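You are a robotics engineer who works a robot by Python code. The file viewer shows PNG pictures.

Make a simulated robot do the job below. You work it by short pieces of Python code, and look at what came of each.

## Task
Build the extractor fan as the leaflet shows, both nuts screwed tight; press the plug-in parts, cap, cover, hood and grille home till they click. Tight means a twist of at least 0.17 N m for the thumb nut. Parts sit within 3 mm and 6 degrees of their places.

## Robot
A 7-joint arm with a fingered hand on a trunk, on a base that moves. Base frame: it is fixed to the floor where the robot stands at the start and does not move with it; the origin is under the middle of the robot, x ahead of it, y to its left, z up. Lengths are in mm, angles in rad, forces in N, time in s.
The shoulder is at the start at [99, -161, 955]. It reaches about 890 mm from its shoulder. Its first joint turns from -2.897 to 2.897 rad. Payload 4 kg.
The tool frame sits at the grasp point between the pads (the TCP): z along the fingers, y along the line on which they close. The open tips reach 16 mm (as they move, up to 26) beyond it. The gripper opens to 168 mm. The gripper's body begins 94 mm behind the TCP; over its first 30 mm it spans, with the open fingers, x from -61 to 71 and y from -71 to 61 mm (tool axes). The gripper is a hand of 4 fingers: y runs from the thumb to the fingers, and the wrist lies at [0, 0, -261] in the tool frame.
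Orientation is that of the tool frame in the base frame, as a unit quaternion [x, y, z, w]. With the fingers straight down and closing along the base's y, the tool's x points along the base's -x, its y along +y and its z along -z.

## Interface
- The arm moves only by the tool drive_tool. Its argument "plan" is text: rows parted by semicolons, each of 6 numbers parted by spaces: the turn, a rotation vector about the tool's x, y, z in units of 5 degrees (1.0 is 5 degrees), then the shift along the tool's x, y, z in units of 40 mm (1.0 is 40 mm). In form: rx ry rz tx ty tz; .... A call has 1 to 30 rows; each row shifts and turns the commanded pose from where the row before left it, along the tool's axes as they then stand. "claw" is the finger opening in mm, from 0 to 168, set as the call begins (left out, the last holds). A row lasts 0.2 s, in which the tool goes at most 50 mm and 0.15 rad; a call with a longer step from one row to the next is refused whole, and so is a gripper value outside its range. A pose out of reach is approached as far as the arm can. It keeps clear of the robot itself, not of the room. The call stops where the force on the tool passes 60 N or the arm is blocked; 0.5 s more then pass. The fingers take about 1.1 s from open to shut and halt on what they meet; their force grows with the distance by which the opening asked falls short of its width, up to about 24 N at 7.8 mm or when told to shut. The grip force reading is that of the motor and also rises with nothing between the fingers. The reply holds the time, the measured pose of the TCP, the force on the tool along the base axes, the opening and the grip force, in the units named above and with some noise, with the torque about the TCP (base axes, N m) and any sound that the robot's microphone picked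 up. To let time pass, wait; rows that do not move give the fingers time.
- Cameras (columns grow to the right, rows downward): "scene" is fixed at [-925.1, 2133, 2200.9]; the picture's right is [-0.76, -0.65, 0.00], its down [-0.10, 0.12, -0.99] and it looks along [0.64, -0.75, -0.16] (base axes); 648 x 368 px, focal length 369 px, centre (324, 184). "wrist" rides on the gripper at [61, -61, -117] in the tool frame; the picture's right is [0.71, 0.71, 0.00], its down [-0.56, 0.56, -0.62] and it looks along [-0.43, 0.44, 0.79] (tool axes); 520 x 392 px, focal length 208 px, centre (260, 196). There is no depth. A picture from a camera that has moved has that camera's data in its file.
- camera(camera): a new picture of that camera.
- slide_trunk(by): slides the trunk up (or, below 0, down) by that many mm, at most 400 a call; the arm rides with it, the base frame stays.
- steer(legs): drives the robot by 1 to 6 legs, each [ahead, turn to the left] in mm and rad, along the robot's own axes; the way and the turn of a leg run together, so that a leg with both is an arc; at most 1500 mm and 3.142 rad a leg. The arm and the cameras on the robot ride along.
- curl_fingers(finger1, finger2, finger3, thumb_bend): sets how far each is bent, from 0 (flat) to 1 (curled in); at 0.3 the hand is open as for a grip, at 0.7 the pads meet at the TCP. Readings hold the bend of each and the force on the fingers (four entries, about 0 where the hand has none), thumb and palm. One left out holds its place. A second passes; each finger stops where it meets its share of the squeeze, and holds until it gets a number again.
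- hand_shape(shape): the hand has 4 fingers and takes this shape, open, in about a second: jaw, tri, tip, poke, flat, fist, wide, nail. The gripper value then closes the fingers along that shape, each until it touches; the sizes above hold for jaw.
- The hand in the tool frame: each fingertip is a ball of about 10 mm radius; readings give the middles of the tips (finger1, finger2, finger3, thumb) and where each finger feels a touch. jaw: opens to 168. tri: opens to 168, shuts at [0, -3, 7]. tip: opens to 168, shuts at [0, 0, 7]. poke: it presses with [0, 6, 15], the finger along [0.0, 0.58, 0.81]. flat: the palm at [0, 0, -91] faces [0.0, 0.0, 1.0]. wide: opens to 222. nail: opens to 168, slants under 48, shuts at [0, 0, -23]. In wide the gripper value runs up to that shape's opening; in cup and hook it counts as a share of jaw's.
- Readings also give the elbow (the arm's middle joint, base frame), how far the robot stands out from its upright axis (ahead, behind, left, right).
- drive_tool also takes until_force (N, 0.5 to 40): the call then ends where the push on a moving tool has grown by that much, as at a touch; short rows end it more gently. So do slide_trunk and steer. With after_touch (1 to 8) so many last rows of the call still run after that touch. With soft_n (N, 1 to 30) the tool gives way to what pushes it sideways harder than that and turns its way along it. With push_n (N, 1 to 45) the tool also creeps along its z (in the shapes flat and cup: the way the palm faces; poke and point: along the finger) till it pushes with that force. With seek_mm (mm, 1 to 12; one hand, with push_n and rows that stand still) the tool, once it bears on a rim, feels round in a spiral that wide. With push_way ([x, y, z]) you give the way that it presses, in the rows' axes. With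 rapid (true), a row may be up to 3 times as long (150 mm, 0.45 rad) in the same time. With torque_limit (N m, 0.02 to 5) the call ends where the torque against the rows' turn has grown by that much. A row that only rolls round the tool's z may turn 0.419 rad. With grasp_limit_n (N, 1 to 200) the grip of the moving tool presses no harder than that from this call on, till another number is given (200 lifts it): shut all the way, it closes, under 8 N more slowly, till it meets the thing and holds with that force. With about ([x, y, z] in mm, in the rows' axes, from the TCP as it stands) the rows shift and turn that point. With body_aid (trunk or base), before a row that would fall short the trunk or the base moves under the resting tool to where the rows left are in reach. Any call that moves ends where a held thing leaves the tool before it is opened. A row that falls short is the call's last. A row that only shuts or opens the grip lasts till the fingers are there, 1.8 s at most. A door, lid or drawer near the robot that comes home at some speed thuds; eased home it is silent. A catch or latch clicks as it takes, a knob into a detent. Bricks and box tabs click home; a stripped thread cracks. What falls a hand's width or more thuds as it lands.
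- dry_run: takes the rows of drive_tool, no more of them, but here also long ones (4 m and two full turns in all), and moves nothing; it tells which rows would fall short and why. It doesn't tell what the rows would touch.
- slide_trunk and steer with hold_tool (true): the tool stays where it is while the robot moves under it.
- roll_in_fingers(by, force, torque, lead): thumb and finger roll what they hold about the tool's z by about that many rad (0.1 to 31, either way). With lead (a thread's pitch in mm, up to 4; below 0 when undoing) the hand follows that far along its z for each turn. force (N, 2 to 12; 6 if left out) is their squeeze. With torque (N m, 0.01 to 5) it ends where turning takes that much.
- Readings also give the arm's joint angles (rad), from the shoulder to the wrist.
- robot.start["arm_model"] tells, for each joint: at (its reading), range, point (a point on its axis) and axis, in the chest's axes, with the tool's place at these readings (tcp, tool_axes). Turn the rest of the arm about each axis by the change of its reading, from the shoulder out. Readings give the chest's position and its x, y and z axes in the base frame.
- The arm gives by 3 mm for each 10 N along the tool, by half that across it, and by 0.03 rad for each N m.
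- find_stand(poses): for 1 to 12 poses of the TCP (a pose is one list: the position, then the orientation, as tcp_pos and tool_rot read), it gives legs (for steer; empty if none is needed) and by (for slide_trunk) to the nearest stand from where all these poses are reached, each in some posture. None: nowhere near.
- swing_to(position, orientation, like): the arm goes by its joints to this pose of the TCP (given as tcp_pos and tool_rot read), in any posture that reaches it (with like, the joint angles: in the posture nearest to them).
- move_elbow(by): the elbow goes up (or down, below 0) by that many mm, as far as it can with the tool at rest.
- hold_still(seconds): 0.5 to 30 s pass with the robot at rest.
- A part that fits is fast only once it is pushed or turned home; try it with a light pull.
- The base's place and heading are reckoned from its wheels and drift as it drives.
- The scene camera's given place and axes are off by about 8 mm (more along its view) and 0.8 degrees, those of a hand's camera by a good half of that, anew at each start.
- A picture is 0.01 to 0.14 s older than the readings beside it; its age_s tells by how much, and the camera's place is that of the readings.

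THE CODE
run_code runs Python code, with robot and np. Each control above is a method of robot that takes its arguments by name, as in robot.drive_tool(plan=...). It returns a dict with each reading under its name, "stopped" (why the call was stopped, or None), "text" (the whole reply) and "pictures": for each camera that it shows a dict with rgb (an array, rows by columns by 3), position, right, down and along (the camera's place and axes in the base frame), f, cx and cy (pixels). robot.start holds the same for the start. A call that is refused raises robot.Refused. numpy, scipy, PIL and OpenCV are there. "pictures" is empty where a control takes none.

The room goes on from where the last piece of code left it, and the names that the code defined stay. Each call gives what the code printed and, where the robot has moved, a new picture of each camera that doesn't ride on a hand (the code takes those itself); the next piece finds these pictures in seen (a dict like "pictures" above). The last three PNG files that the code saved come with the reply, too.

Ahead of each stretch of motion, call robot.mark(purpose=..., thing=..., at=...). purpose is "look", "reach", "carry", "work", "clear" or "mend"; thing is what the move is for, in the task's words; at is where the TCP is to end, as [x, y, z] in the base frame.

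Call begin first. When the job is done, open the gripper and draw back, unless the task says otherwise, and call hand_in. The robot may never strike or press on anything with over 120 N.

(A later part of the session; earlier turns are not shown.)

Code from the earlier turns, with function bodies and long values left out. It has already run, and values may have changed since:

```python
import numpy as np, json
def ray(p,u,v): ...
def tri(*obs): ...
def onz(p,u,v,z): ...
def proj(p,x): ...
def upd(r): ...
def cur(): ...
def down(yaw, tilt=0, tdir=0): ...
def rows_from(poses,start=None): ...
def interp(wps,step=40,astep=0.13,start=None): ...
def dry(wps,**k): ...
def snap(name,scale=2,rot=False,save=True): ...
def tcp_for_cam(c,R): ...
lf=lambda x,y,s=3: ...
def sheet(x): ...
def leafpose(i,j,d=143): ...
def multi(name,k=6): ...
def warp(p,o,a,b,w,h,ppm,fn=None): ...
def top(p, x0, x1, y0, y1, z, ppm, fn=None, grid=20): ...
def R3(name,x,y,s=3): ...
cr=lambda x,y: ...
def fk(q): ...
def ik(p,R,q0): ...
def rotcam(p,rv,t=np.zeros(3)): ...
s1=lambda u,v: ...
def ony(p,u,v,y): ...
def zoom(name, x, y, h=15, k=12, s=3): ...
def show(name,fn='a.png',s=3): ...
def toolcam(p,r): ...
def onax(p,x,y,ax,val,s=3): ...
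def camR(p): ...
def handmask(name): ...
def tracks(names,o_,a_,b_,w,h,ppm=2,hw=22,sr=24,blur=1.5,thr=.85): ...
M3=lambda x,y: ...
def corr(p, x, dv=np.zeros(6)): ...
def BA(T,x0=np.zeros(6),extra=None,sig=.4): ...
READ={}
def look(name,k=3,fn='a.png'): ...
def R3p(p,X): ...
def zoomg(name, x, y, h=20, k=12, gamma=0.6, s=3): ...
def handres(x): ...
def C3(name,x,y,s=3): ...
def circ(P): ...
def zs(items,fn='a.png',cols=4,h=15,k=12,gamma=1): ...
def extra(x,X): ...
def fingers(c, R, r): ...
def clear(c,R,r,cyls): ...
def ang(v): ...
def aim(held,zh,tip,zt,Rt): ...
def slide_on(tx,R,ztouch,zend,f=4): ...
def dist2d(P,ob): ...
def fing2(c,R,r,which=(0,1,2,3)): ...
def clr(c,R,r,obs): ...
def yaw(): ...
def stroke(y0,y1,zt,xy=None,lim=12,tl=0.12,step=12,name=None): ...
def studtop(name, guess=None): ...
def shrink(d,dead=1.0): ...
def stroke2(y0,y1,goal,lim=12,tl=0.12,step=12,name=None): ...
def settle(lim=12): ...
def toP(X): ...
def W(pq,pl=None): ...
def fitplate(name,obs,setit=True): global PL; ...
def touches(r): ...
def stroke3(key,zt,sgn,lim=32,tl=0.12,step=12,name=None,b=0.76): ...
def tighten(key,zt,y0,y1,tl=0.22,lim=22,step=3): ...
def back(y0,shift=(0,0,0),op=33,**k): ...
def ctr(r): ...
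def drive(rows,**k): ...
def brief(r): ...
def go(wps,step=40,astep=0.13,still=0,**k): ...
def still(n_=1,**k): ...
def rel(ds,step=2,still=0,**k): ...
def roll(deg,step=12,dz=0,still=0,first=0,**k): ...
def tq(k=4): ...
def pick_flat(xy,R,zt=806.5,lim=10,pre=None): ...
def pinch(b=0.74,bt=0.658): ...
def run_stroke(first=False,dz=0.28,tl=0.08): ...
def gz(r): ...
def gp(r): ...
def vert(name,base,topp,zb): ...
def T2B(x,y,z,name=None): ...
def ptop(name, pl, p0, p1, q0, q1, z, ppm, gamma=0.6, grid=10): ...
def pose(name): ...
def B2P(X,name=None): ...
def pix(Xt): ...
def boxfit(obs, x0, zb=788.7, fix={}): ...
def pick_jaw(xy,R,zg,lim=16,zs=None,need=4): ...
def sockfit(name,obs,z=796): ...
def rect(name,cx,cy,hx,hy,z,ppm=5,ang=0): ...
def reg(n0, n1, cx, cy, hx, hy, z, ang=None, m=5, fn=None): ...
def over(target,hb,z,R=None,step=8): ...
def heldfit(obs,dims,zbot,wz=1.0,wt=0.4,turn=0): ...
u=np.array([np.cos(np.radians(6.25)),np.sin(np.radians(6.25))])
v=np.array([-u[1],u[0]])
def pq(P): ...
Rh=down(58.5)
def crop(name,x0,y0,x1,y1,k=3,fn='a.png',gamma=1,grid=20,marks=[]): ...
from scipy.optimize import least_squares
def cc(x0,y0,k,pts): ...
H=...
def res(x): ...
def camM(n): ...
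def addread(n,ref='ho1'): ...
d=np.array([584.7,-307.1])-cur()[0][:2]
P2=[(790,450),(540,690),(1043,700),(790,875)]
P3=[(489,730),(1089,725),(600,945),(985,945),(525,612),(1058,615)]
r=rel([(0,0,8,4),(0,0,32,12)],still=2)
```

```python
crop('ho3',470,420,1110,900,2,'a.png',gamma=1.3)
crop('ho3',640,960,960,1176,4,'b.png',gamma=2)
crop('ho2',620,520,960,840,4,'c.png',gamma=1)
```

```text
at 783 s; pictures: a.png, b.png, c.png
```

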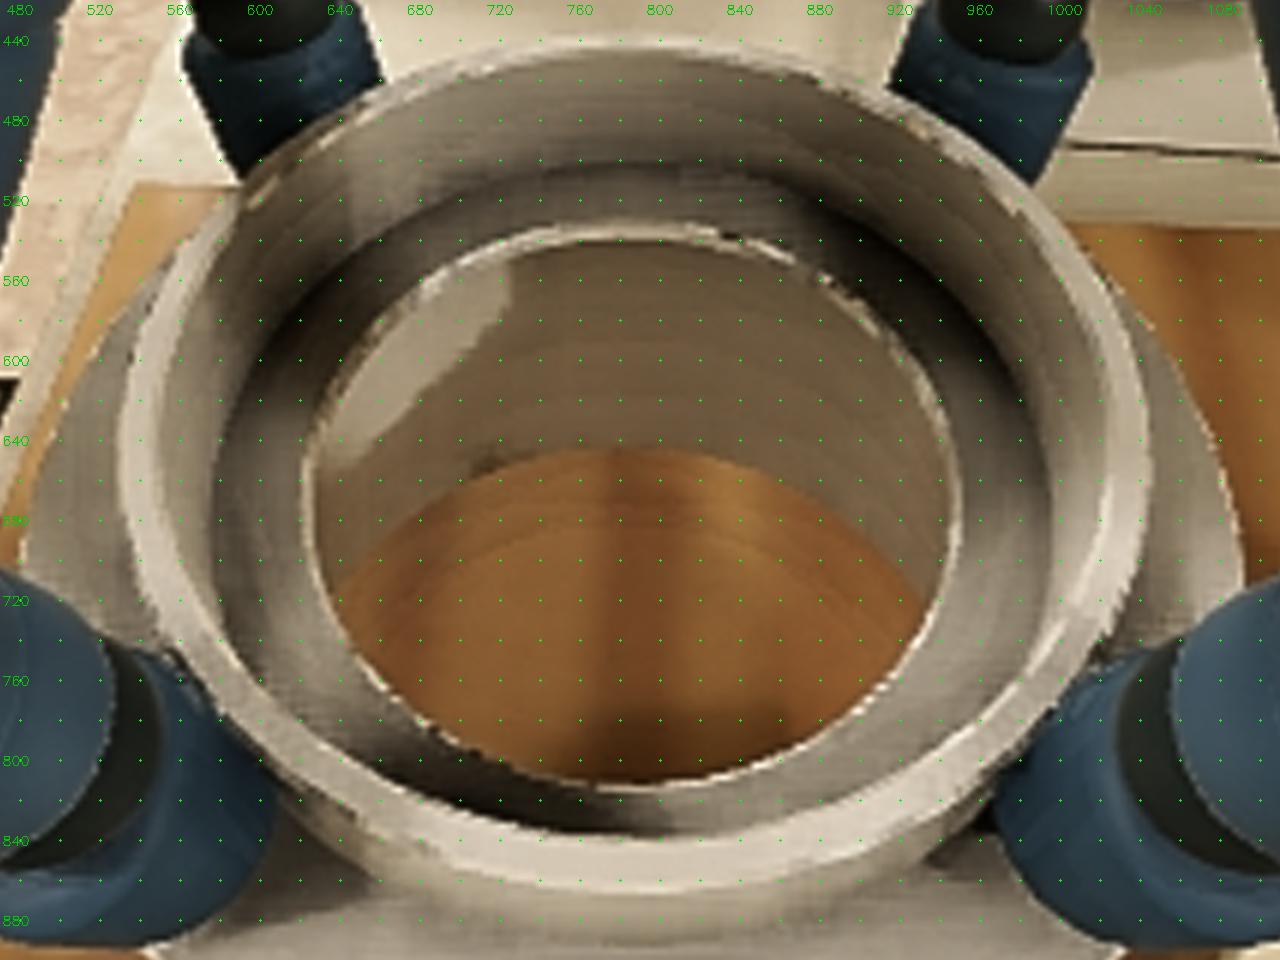

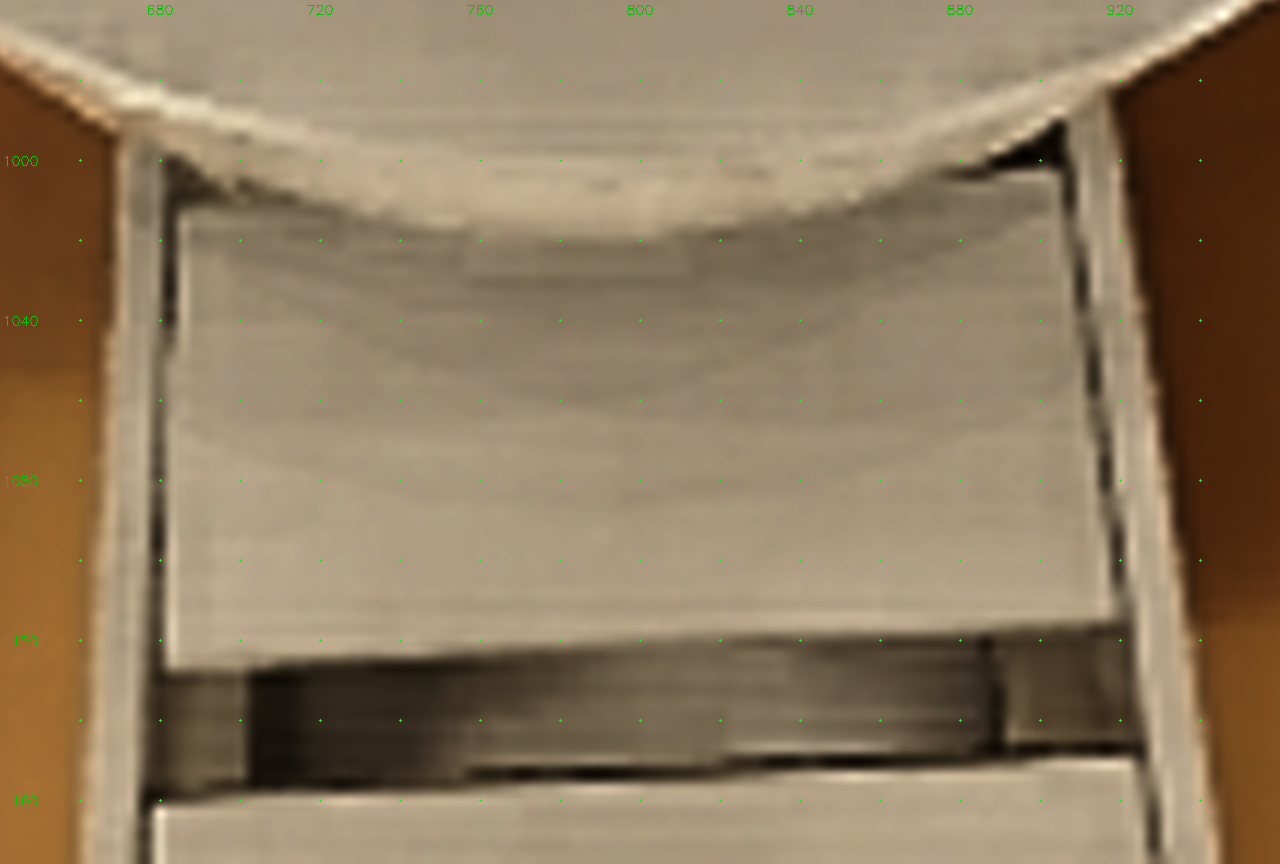

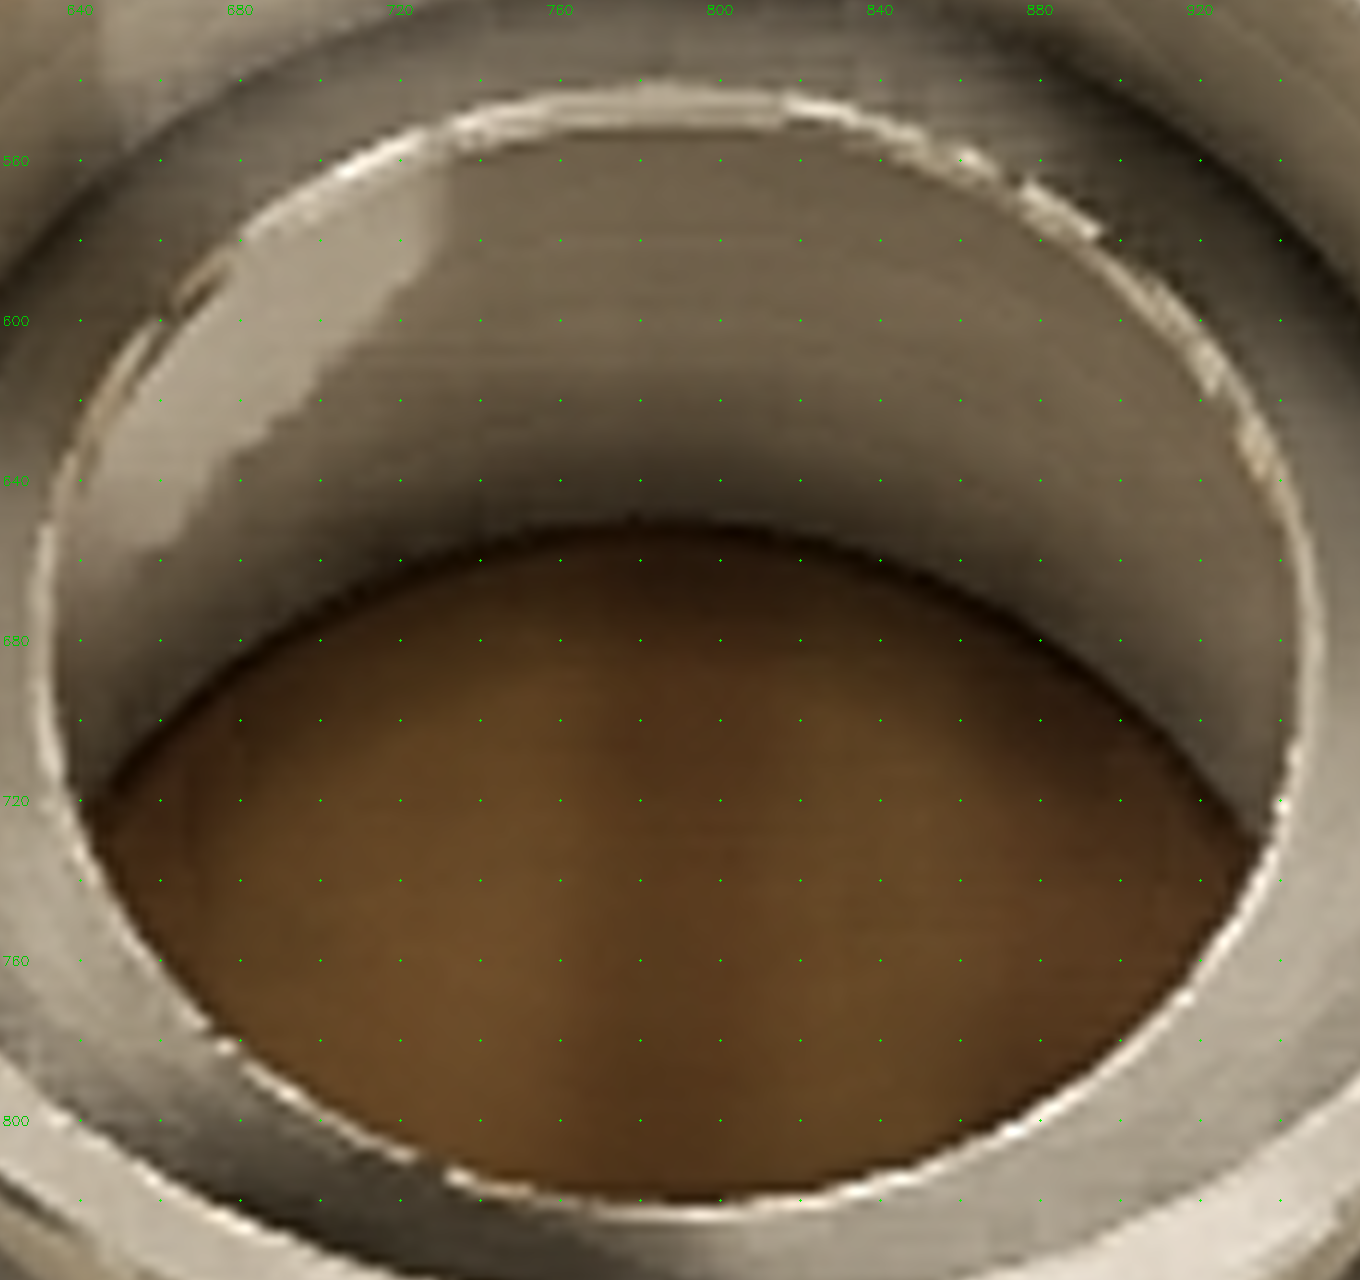

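```python
dz=954.0-914.7; T3=np.array(READ['ho3']['tcp_pos']); print(T3)
rim=cc(470,420,2,[(630,38),(118,450),(1150,460),(635,892),(300,140),(960,140),(400,835),(900,825),(1030,190)])
for z in (916,917.5,919): print('rim',z,circ(np.array([T2B(a,b,z+dz,'ho3')[:2]-T3[:2] for a,b in rim])))
bot3=cc(470,420,2,[(630,448),(500,467),(400,520),(345,580),(760,465),(860,530),(918,595)])
bot2=cc(620,520,4,[(660,525),(400,570),(240,660),(110,785),(900,565),(1100,685),(1240,830)])
def cfix(P,r):
    s=least_squares(lambda c:np.hypot(P[:,0]-c[0],P[:,1]-c[1])-r,P.mean(0)+[20,-60]); return np.round(s.x,1),np.round(np.abs(s.fun).max(),1)
B3=np.array([T2B(a,b,788.7+dz,'ho3')[:2]-T3[:2] for a,b in bot3]); B2=np.array([T2B(a,b,788.7,'ho2')[:2] for a,b in bot2])
print('bot3',circ(B3),cfix(B3,70.5));print('bot2',circ(B2),cfix(B2,70.5))
for zt in (848,845):
  for lab,pts in [('sideL',[(669.3,1000),(660.5,1170)]),('sideR',[(918,988),(945,1170)]),('slot_in',[(681,1128),(919,1116)]),('slot_out',[(678,1160.5),(924,1149)])]:
    P=np.array([T2B(a,b,zt+dz,'ho3')[:2]-T3[:2] for a,b in pts]); d=P[1]-P[0]; m=P.mean(0)
    print(lab,np.round(P,1).tolist(),'len',round(np.hypot(*d),1),'dir',round(np.degrees(np.arctan2(d[1],d[0])),2),'mid r',round(np.hypot(*m),1),round(np.degrees(np.arctan2(m[1],m[0])),2))
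```

```text
[ 585.1 -305.4  954. ]
rim 916 (array([-0.3,  0.7, 56.8]), np.float64(0.5))
rim 917.5 (array([-0. , -0.4, 56. ]), np.float64(0.5))
rim 919 (array([ 0.2, -1.5, 55.3]), np.float64(0.5))
bot3 (array([-0.3,  0.7, 69.8]), np.float64(1.2)) (array([-0.1, -0.3]), np.float64(1.3))
bot2 (array([ 584.7, -306.7,   68.8]), np.float64(0.3)) (array([ 585.1, -308.8]), np.float64(0.7))
sideL [[-10.7, -75.8], [-2.0, -105.2]] len 30.6 dir -73.38 mid r 90.7 -94.01
sideR [[48.1, -58.6], [57.5, -90.4]] len 33.1 dir -73.53 mid r 91.3 -54.66
slot_in [[-0.0, -97.7], [51.1, -82.8]] len 53.2 dir 16.21 mid r 93.8 -74.2
slot_out [[1.2, -102.8], [52.8, -88.1]] len 53.6 dir 15.96 mid r 99.2 -74.22
sideL [[-11.2, -75.7], [-2.3, -105.6]] len 31.1 dir -73.38 mid r 90.9 -94.26
sideR [[48.6, -58.2], [58.2, -90.5]] len 33.7 dir -73.53 mid r 91.5 -54.33
slot_in [[-0.3, -97.9], [51.6, -82.8]] len 54.1 dir 16.21 mid r 93.9 -74.16
slot_out [[0.9, -103.2], [53.3, -88.2]] len 54.5 dir 15.96 mid r 99.5 -74.18
at 783 s; pictures: none, as the robot has not moved
```

```python
zs([('cv5',938,1124),('cv5',473,912),('cv5',176,912),('cv5',546,654),('cv5',90,868),('cv5',20,1122),('pl1',812,1152),('pl1',20,1168),('cv5',480,567),('cv5',690,567),('pl1',795,606),('pl1',165,612)],fn='a.png',cols=4,h=15,k=12,gamma=0.8)
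```

```text
at 783 s; pictures: a.png
```

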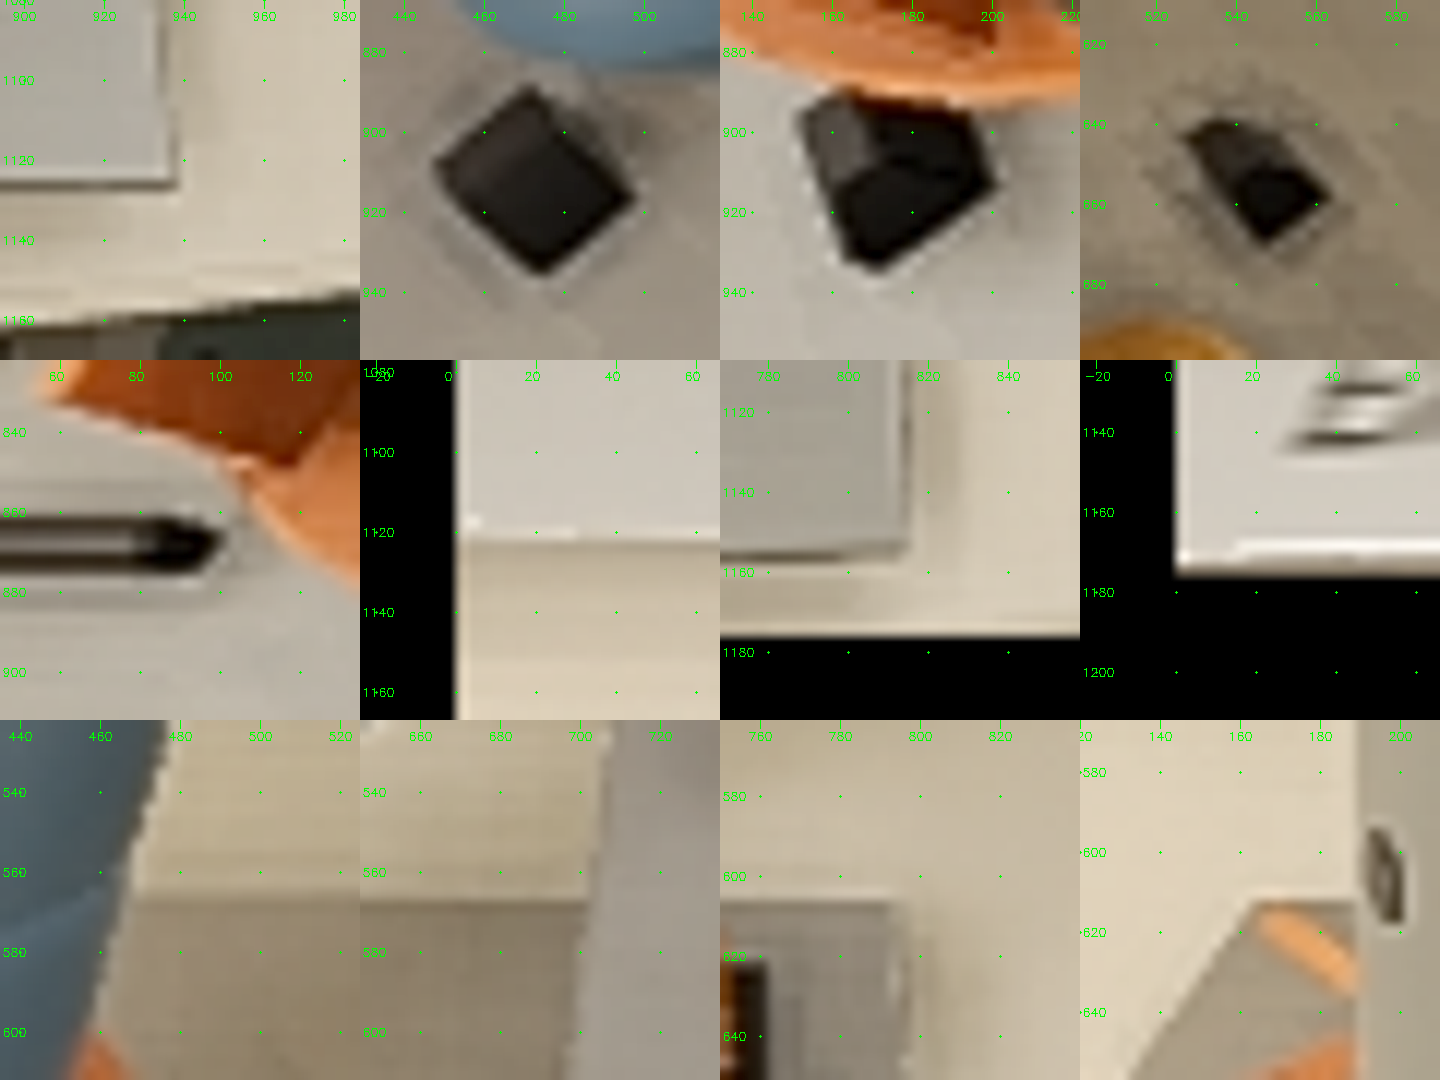

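```python
def tb(nm,pts,z): return np.array([T2B(a,b,z,nm)[:2] for a,b in pts])
A=tb('cv5',[(938,1125.5),(20,1121.5),(480,566),(690,567.5),(474.5,936.5),(498.5,916.5),(171,936),(202,913),(547.5,670),(564.5,658.5)],785.5)
B=tb('pl1',[(815,1154),(20,1171),(793,606),(164,612.5),(386,980),(410,961)],785.5)
print(np.round(A,1),np.round(B,1))
ang=lambda d: round(np.degrees(np.arctan2(d[1],d[0])),2)
print(ang(A[1]-A[0]),ang(A[2]-A[3]),ang(B[1]-B[0]),ang(B[3]-B[2]),ang(B[2]-B[0]))
print([pq(p).tolist() for p in A]);print([pq(p).tolist() for p in B])
cov=tb('cv5',[(710,505),(866,505),(921,1060),(651,1057)],835.3); print(np.round(cov,1),cov.mean(0))
```

```text
[[351.7  -7.1]
 [325.1 232.7]
 [520.6 189.1]
 [530.3  95.4]
 [379.8 131.4]
 [385.9 126.3]
 [369.5 223.6]
 [376.4 218.4]
 [472.4 140.9]
 [478.3 135.9]] [[351.2  -7.9]
 [327.5 210.3]
 [539.5  13.3]
 [508.8 301.7]
 [379.9 131.1]
 [385.7 125.9]]
96.34 95.91 96.19 96.09 6.43
[[-93.6, -178.5, 201.6], [-93.9, 62.8, 113.0], [95.7, -1.9, 95.7], [95.1, -96.1, 135.2], [-50.5, -43.8, 66.9], [-45.0, -49.6, 67.0], [-50.8, 48.9, 70.5], [-44.5, 43.0, 61.9], [42.5, -44.5, 61.5], [47.8, -50.1, 69.2]]
[[-94.2, -179.2, 202.5], [-94.0, 40.3, 102.3], [95.4, -178.6, 202.5], [96.2, 111.4, 147.2], [-50.5, -44.1, 67.1], [-45.4, -49.9, 67.4]]
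[[521.2  80.1]
 [527.7  22.3]
 [363.7   5.8]
 [357.7  62.6]] [442.54623105  42.66848775]
at 783 s; pictures: none, as the robot has not moved
```

```python
for z in (812,816,820,824):
    print(z,circ(tb('sp11',[(681,930),(765,930),(723,882),(722,979)],z)),circ(tb('sp11',[(798,628),(861,628),(829,603),(829,652)],z)))
print(tri(C3('sp11',722,926),C3('cp4',716,933)))
# peg top corner from two views
for a,b in [(('cv4',403,847),('cv5',471,888)),(('cv4',372,871),('cv5',447,908))]:
    try: print(tri(C3(*a),C3(*b)))
    except Exception as e: print(e)
HC=np.array([426.3,182.4]); Rp=down(-131.2)
wp=[((570,-280,1005),down(42)),((520,-130,1040),down(-20)),((455,70,1045),down(-90)),((HC[0],HC[1],1030),Rp)]
print(dry(wp)['text'])
```

```text
812 (array([421.8, 236.4,  13.1]), np.float64(0.2)) (array([435.3, 119.6,  12.7]), np.float64(0.5))
816 (array([421.2, 236.8,  12.8]), np.float64(0.2)) (array([434.5, 122.2,  12.4]), np.float64(0.4))
820 (array([420.6, 237.2,  12.6]), np.float64(0.2)) (array([433.7, 124.8,  12.2]), np.float64(0.4))
824 (array([420. , 237.7,  12.3]), np.float64(0.2)) (array([432.8, 127.4,  12. ]), np.float64(0.4))
(array([427.8, 230.3, 772.4]), [0.1, 0.1])
(array([388.7, 127.2, 807.9]), [0.5, 0.5])
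(array([383.1, 132.4, 806.7]), [0.5, 0.5])
28 every row is in reach
fingertips at the last pose, as now bent (base frame): [[469.0, 229.0, 1022.0], [474.0, 141.0, 1023.0], [387.0, 136.0, 1023.0], [380.0, 224.0, 1023.0]]
every row is in reach
fingertips at the last pose, as now bent (base frame): [[469.0, 229.0, 1022.0], [474.0, 141.0, 1023.0], [387.0, 136.0, 1023.0], [380.0, 224.0, 1023.0]]
at 783 s; pictures: scene
```

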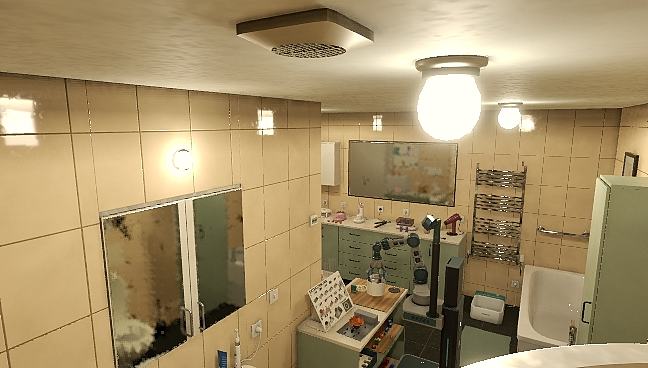

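```python
robot.mark(purpose='carry',thing='hood',at=[426.3,182.4,912])
r=go(wp,still=1)
r=go([((HC[0],HC[1],972),Rp,14)],still=1)
look('ho4')
```

```text
ok | 789.6 [427.0, 184.2, 1028.5] [-0.8, -0.5, -3.2] [-0.05, 0.01, -0.01] 106.1 14.3 | yaw -131.2 tilt 0.2 -0.1 | off [ 0.5  1.3 -1. ] | ff [12.7, 11.9, 11.9, 11.7, 0.1]
     touch: [[57.0, -1.1, 7.0], [1.8, 54.6, 6.4], [-55.2, 1.5, 7.3], [-1.0, -56.0, 7.0]]
ok | 791.3 [426.3, 181.4, 972.0] [0.8, 0.6, -3.2] [-0.03, -0.02, 0.0] 106.1 13.8 | yaw -131.2 tilt -0.3 0.4 | off [ 0.  -0.7 -0. ] | ff [12.4, 11.9, 11.8, 11.7, 0.0]
     touch: [[56.4, -1.8, 6.3], [0.5, 54.8, 6.5], [-55.0, 0.1, 6.6], [-1.1, -55.9, 7.1]]
at 791 s; pictures: scene, a.png
```

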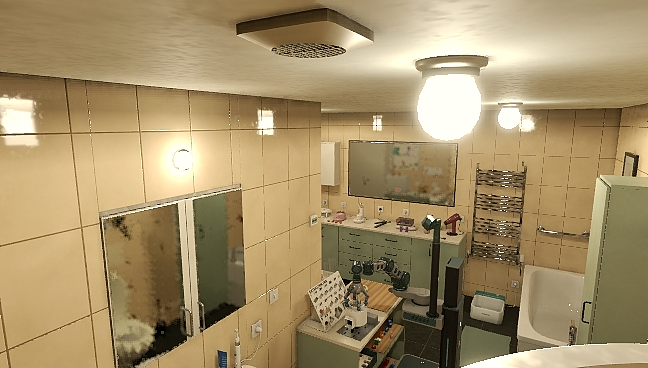

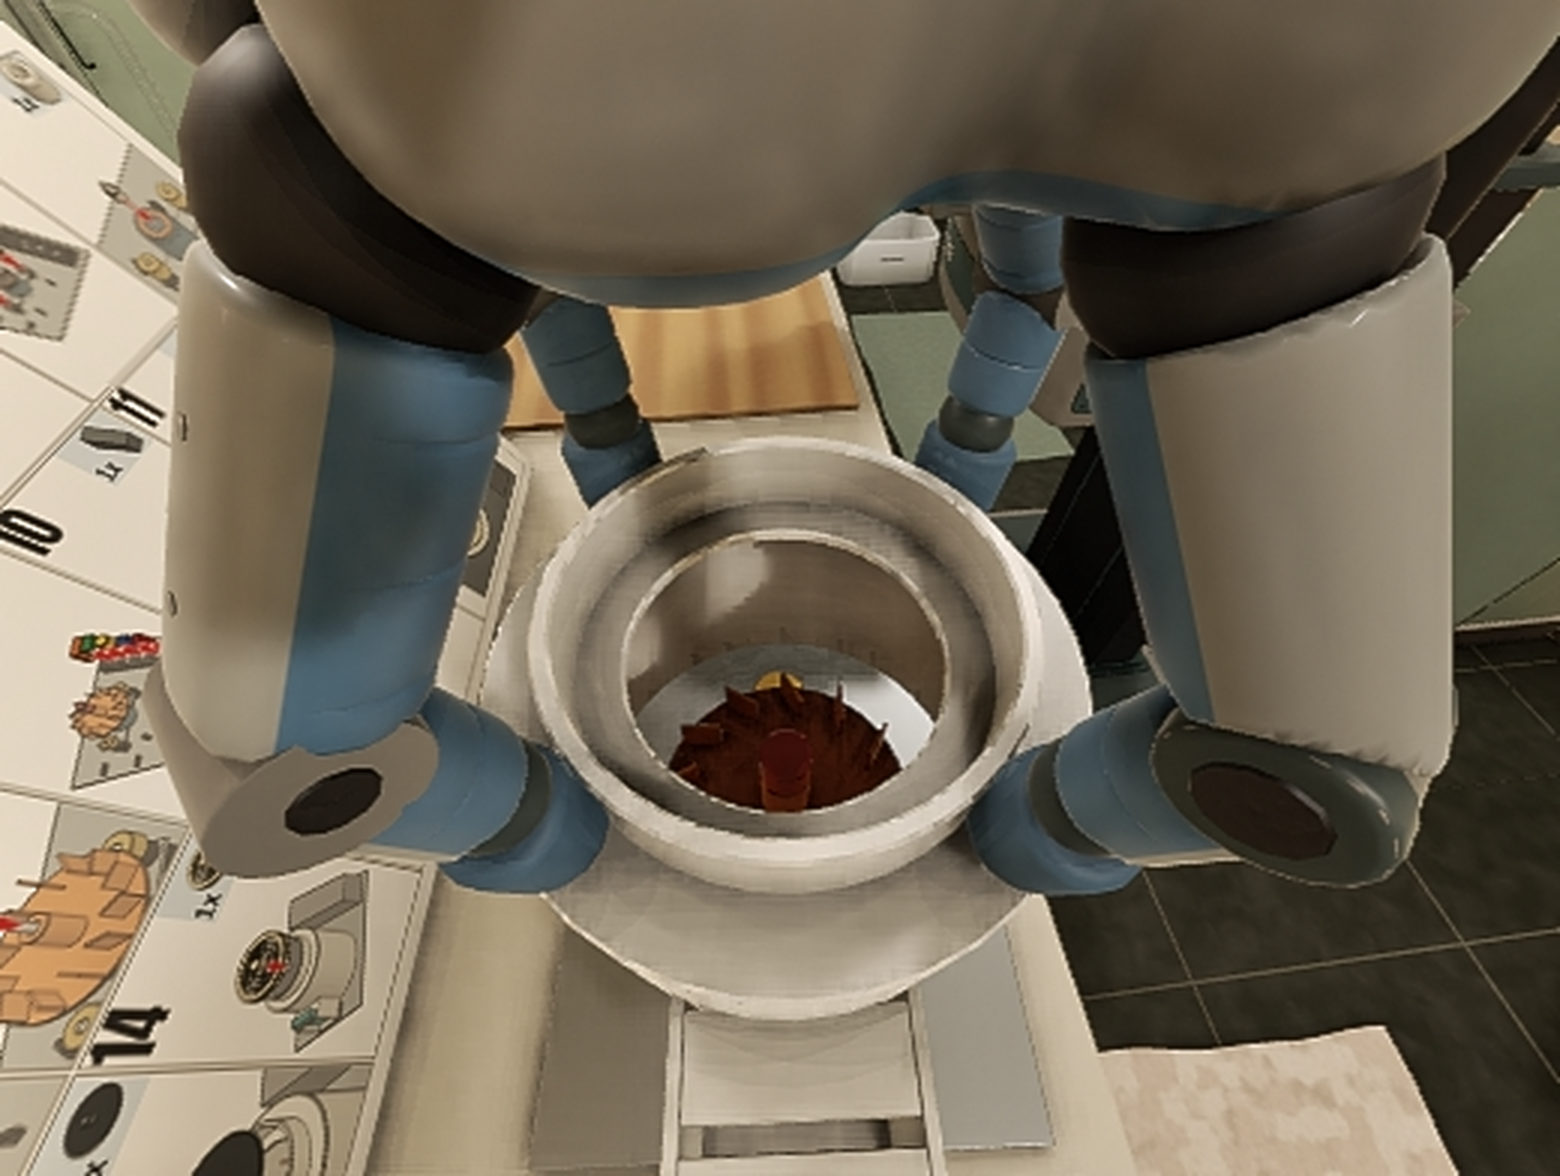

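```python
zs([('ho4',527,1160),('ho4',1056,1147),('ho4',660,1160),('ho4',950,1147),('ho4',556,950),('ho4',1010,940),('ho4',786,750),('ho4',780,680)],fn='a.png',cols=4,h=15,k=12,gamma=1)
crop('ho4',640,960,960,1176,4,'b.png',gamma=2)
```

```text
at 791 s; pictures: a.png, b.png
```

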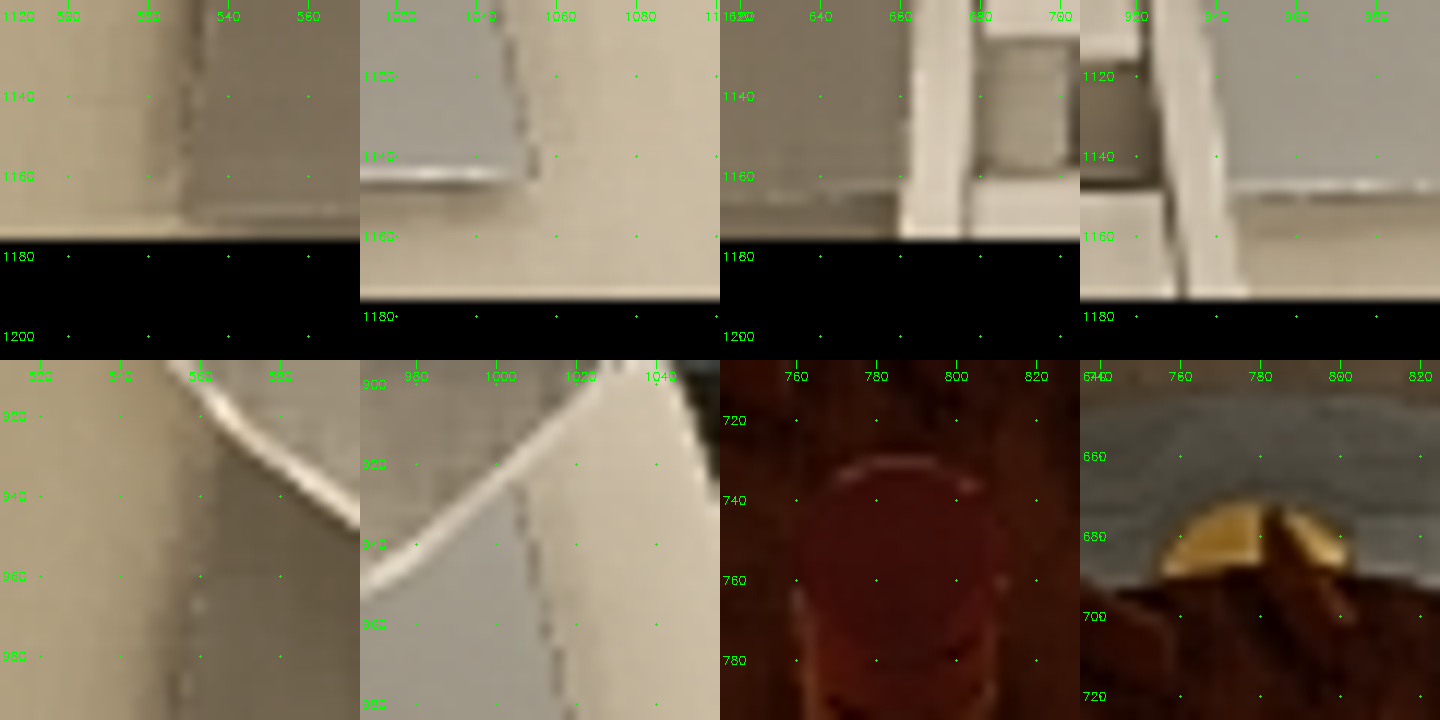

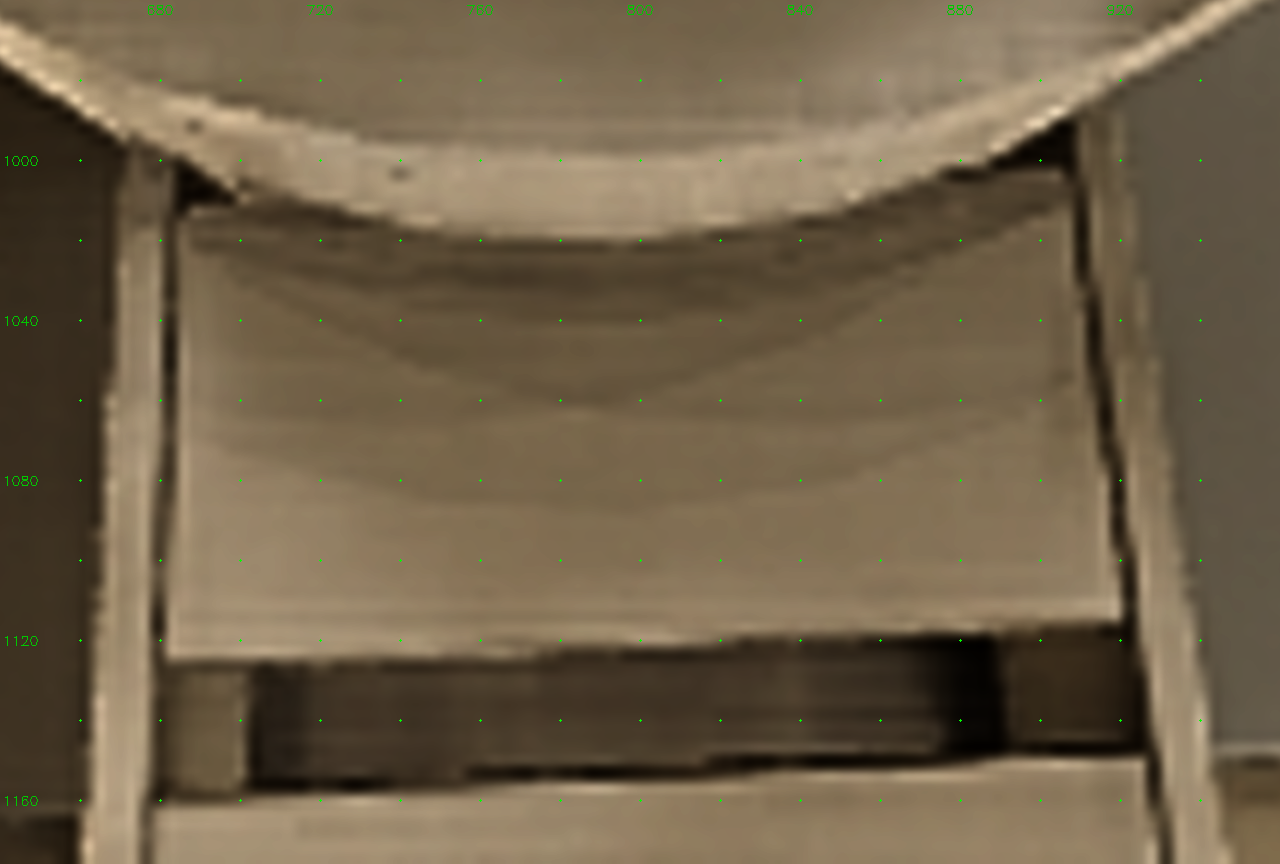

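```python
def pq2(P): 
    d=np.array(P[:2])-HC; return np.round([d@u,d@v],1).tolist()
A=tb('ho4',[(528.5,1171),(1056,1146.5),(557,970),(1008,940)],785.5); print([pq2(p) for p in A], ang(A[0]-A[1]),ang(A[0]-A[2]),ang(A[1]-A[3]))
print('cap',pq2(T2B(786,753,883,'ho4')), 'nut',pq2(T2B(779,671,824,'ho4')))
dz=972.0-914.7
S=tb('ho4',[(681.5,1125.5),(921,1115.5),(678,1160),(927,1149),(660,1170),(947,1170),(669,1000),(921,1000)],846.5+dz); print([pq2(p) for p in S], ang(S[0]-S[1]),ang(S[2]-S[3]))
b=tb('ho4',bot3,788.7+dz); print(pq2(least_squares(lambda c:np.hypot(b[:,0]-c[0],b[:,1]-c[1])-69.8,HC).x))
print(pq2(cur()[0]))
```

```text
[[93.7, 108.0], [-95.7, 108.4], [94.8, 46.8], [-95.4, 42.5]] 6.12 97.3 96.48
cap [-1.1, -3.3] nut [-1.2, -70.0]
[[26.5, 92.0], [-27.2, 92.3], [27.0, 97.7], [-27.6, 97.9], [30.8, 99.2], [-31.3, 101.5], [31.1, 68.4], [-31.0, 70.6]] 5.96 6.09
[-0.7, -2.7]
[-0.1, -1.0]
at 791 s; pictures: none, as the robot has not moved
```

```python
r=rel([(0,0,-14,5),(0,0,-50,2.2)],until_force=6)
look('ho5')
```

```text
stopped in row 26: the force on the tool changed by as much as was asked | 797.0 [426.4, 180.7, 911.8] [-0.3, -5.1, -3.1] [0.02, -0.01, 0.0] 105.7 14.3 | yaw -131.3 tilt -0.2 0.1 | off [ 0.1 -1.4  0. ] | ff [11.3, 13.1, 13.2, 11.7, 0.1]
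     touch: [[57.4, -1.2, 7.0], [1.0, 55.8, 7.8], [-54.9, 0.9, 7.6], [-0.8, -55.2, 7.1]] | heard: snap
at 797 s; pictures: scene, a.png
```

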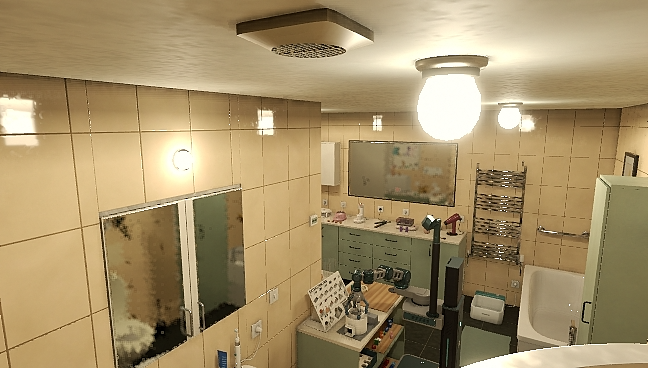

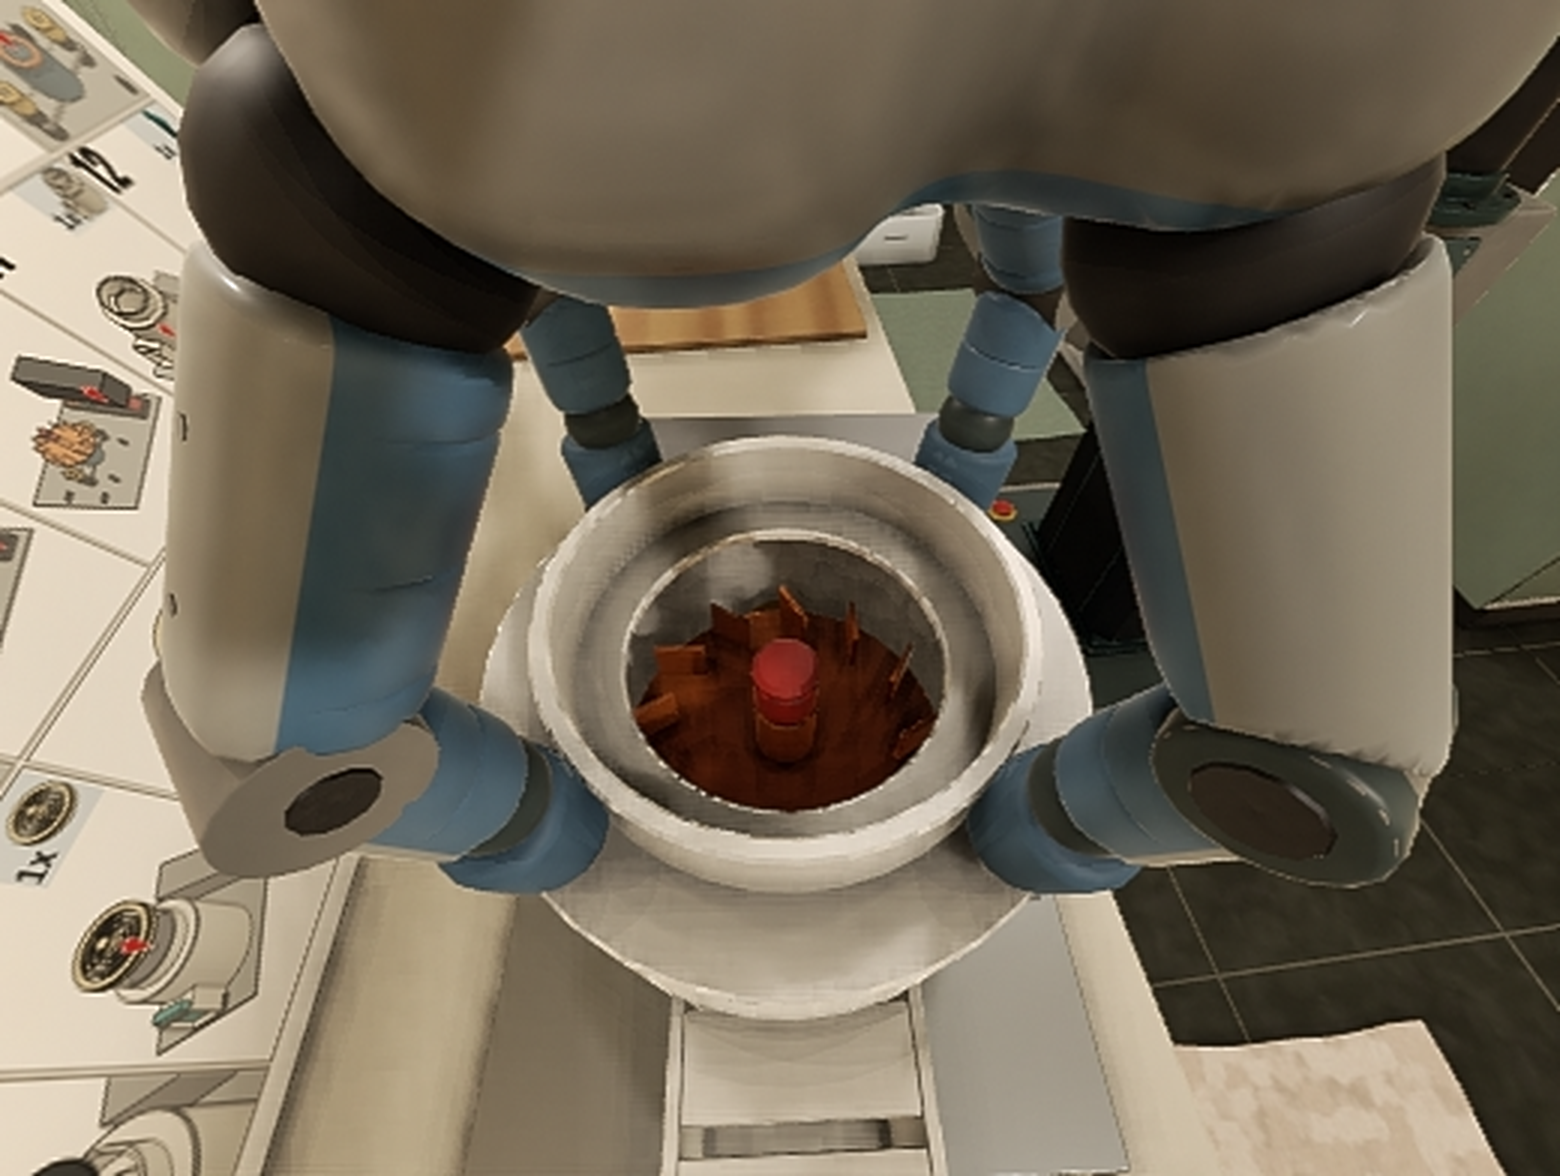

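```python
robot.mark(purpose='work',thing='hood',at=[426.4,180.5,912])
r=rel([(0,-1.2,0,2)],still=1)
r=rel([(0,0,2.1,0.7)],until_force=3)
seen_=set()
for n_,rr in READ.items():
    if 'fingertips' in rr:
        ft=np.array(rr['fingertips'])
        if abs(ft[0][0])>85 or abs(ft[1][1])>85:
            key=(rr.get('shape'),tuple(np.round(rr['bend'],1)))
            if key not in seen_: seen_.add(key); print(n_,rr.get('shape'),rr['bend'],rr['fingertips'],rr['opening'])
show('cp1','a.png'); show('rd1','b.png'); show('or3','c.png')
```

```text
ok | 797.9 [426.4, 180.7, 911.8] [-1.3, -5.0, -1.7] [0.02, 0.04, -0.03] 105.7 13.9 | yaw -131.3 tilt -0.2 0.1 | off [ 0.1 -0.2 -0. ] | ff [11.4, 13.0, 13.2, 11.9, 0.1]
     touch: [[57.5, -1.2, 7.3], [1.2, 56.7, 7.1], [-55.3, 1.0, 7.2], [-0.8, -56.0, 6.9]]
stopped in row 3: the force on the tool changed by as much as was asked | 799.1 [426.3, 180.5, 911.8] [-0.1, -1.6, -3.1] [0.04, 0.03, -0.07] 105.7 13.3 | yaw -131.3 tilt 0.0 0.0 | off [ 0.  -0.4 -0. ] | ff [11.7, 12.9, 13.0, 12.3, 0.0]
     touch: [[57.1, -0.9, 6.2], [1.1, 55.2, 7.2], [-55.2, 1.7, 7.1], [-1.6, -56.0, 6.7]]
n1e tip [0.04, 0.61, 0.04, 0.62] [[124.3, 0.1, -12.5], [0.3, 26.6, 7.2], [-124.1, -0.6, -13.3], [-0.2, -27.8, 6.7]] 35.4
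n1f tip [0.12, 0.66, 0.17, 0.63] [[115.7, 0.2, -5.5], [-0.3, 18.8, 5.5], [-110.4, 0.2, -1.2], [0.2, -21.1, 5.2]] 27.2
n1h tip [0.22, 0.65, 0.2, 0.66] [[103.7, -0.2, 2.4], [0.2, 20.0, 6.4], [-106.0, -0.1, 0.8], [-0.2, -17.1, 5.9]] 21.2
n1i tip [0.26, 0.66, 0.27, 0.65] [[97.2, 0.6, 4.7], [-0.6, 18.7, 5.5], [-97.4, -0.3, 5.8], [-0.2, -17.1, 5.9]] 21.2
n1n fingers [0.0, 0.67, 0.07, 0.67] [[129.5, 0.0, -18.9], [0.6, 16.5, 4.1], [-122.6, -0.1, -11.8], [-0.6, -22.6, 9.7]] 120.2
n1q fingers [0.0, 0.64, 0.03, 0.67] [[129.3, 0.1, -17.0], [0.2, 23.1, 5.9], [-125.0, 0.5, -14.8], [-0.3, -13.9, 6.1]] 116.6
n1r fingers [0.07, 0.63, 0.03, 0.69] [[122.0, -0.1, -11.8], [0.1, 24.1, 6.9], [-125.9, -0.2, -13.8], [0.7, -13.6, 7.9]] 109.0
n1u fingers [0.02, 0.65, 0.0, 0.65] [[125.7, -0.4, -14.5], [0.3, 18.0, 7.4], [-128.8, -0.1, -16.4], [-0.2, -20.0, 7.1]] 113.9
n1z tip [0.17, 0.67, 0.27, 0.65] [[109.3, 0.0, 0.2], [-0.6, 16.6, 5.0], [-97.1, 0.5, 5.0], [0.0, -17.8, 4.6]] 20.9
n1A tip [0.17, 0.65, 0.27, 0.63] [[109.3, 0.0, 0.2], [-0.1, 20.0, 5.5], [-97.1, 0.5, 5.0], [-0.6, -21.9, 4.5]] 30.3
n1B tip [0.05, 0.61, 0.06, 0.61] [[123.7, -0.7, -11.6], [0.2, 28.0, 6.5], [-123.3, -0.2, -11.5], [0.5, -26.8, 6.7]] 36.3
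n2s18 fingers [0.03, 0.66, 0.0, 0.65] [[125.7, 0.1, -14.0], [-0.1, 18.8, 6.7], [-126.2, -0.3, -15.2], [0.0, -21.4, 7.3]] 113.4
rd2 fingers [0.13, 0.61, 0.1, 0.61] [[116.3, -0.1, -7.4], [0.4, 28.1, 5.7], [-117.8, 0.2, -8.3], [-0.1, -27.8, 4.9]] 105.1
rd9 fingers [0.06, 0.66, 0.06, 0.69] [[122.8, -0.4, -13.0], [-0.4, 16.3, 8.4], [-123.2, 0.1, -12.5], [0.4, -12.8, 6.9]] 110.6
at 799 s; pictures: scene, a.png, b.png, c.png
```

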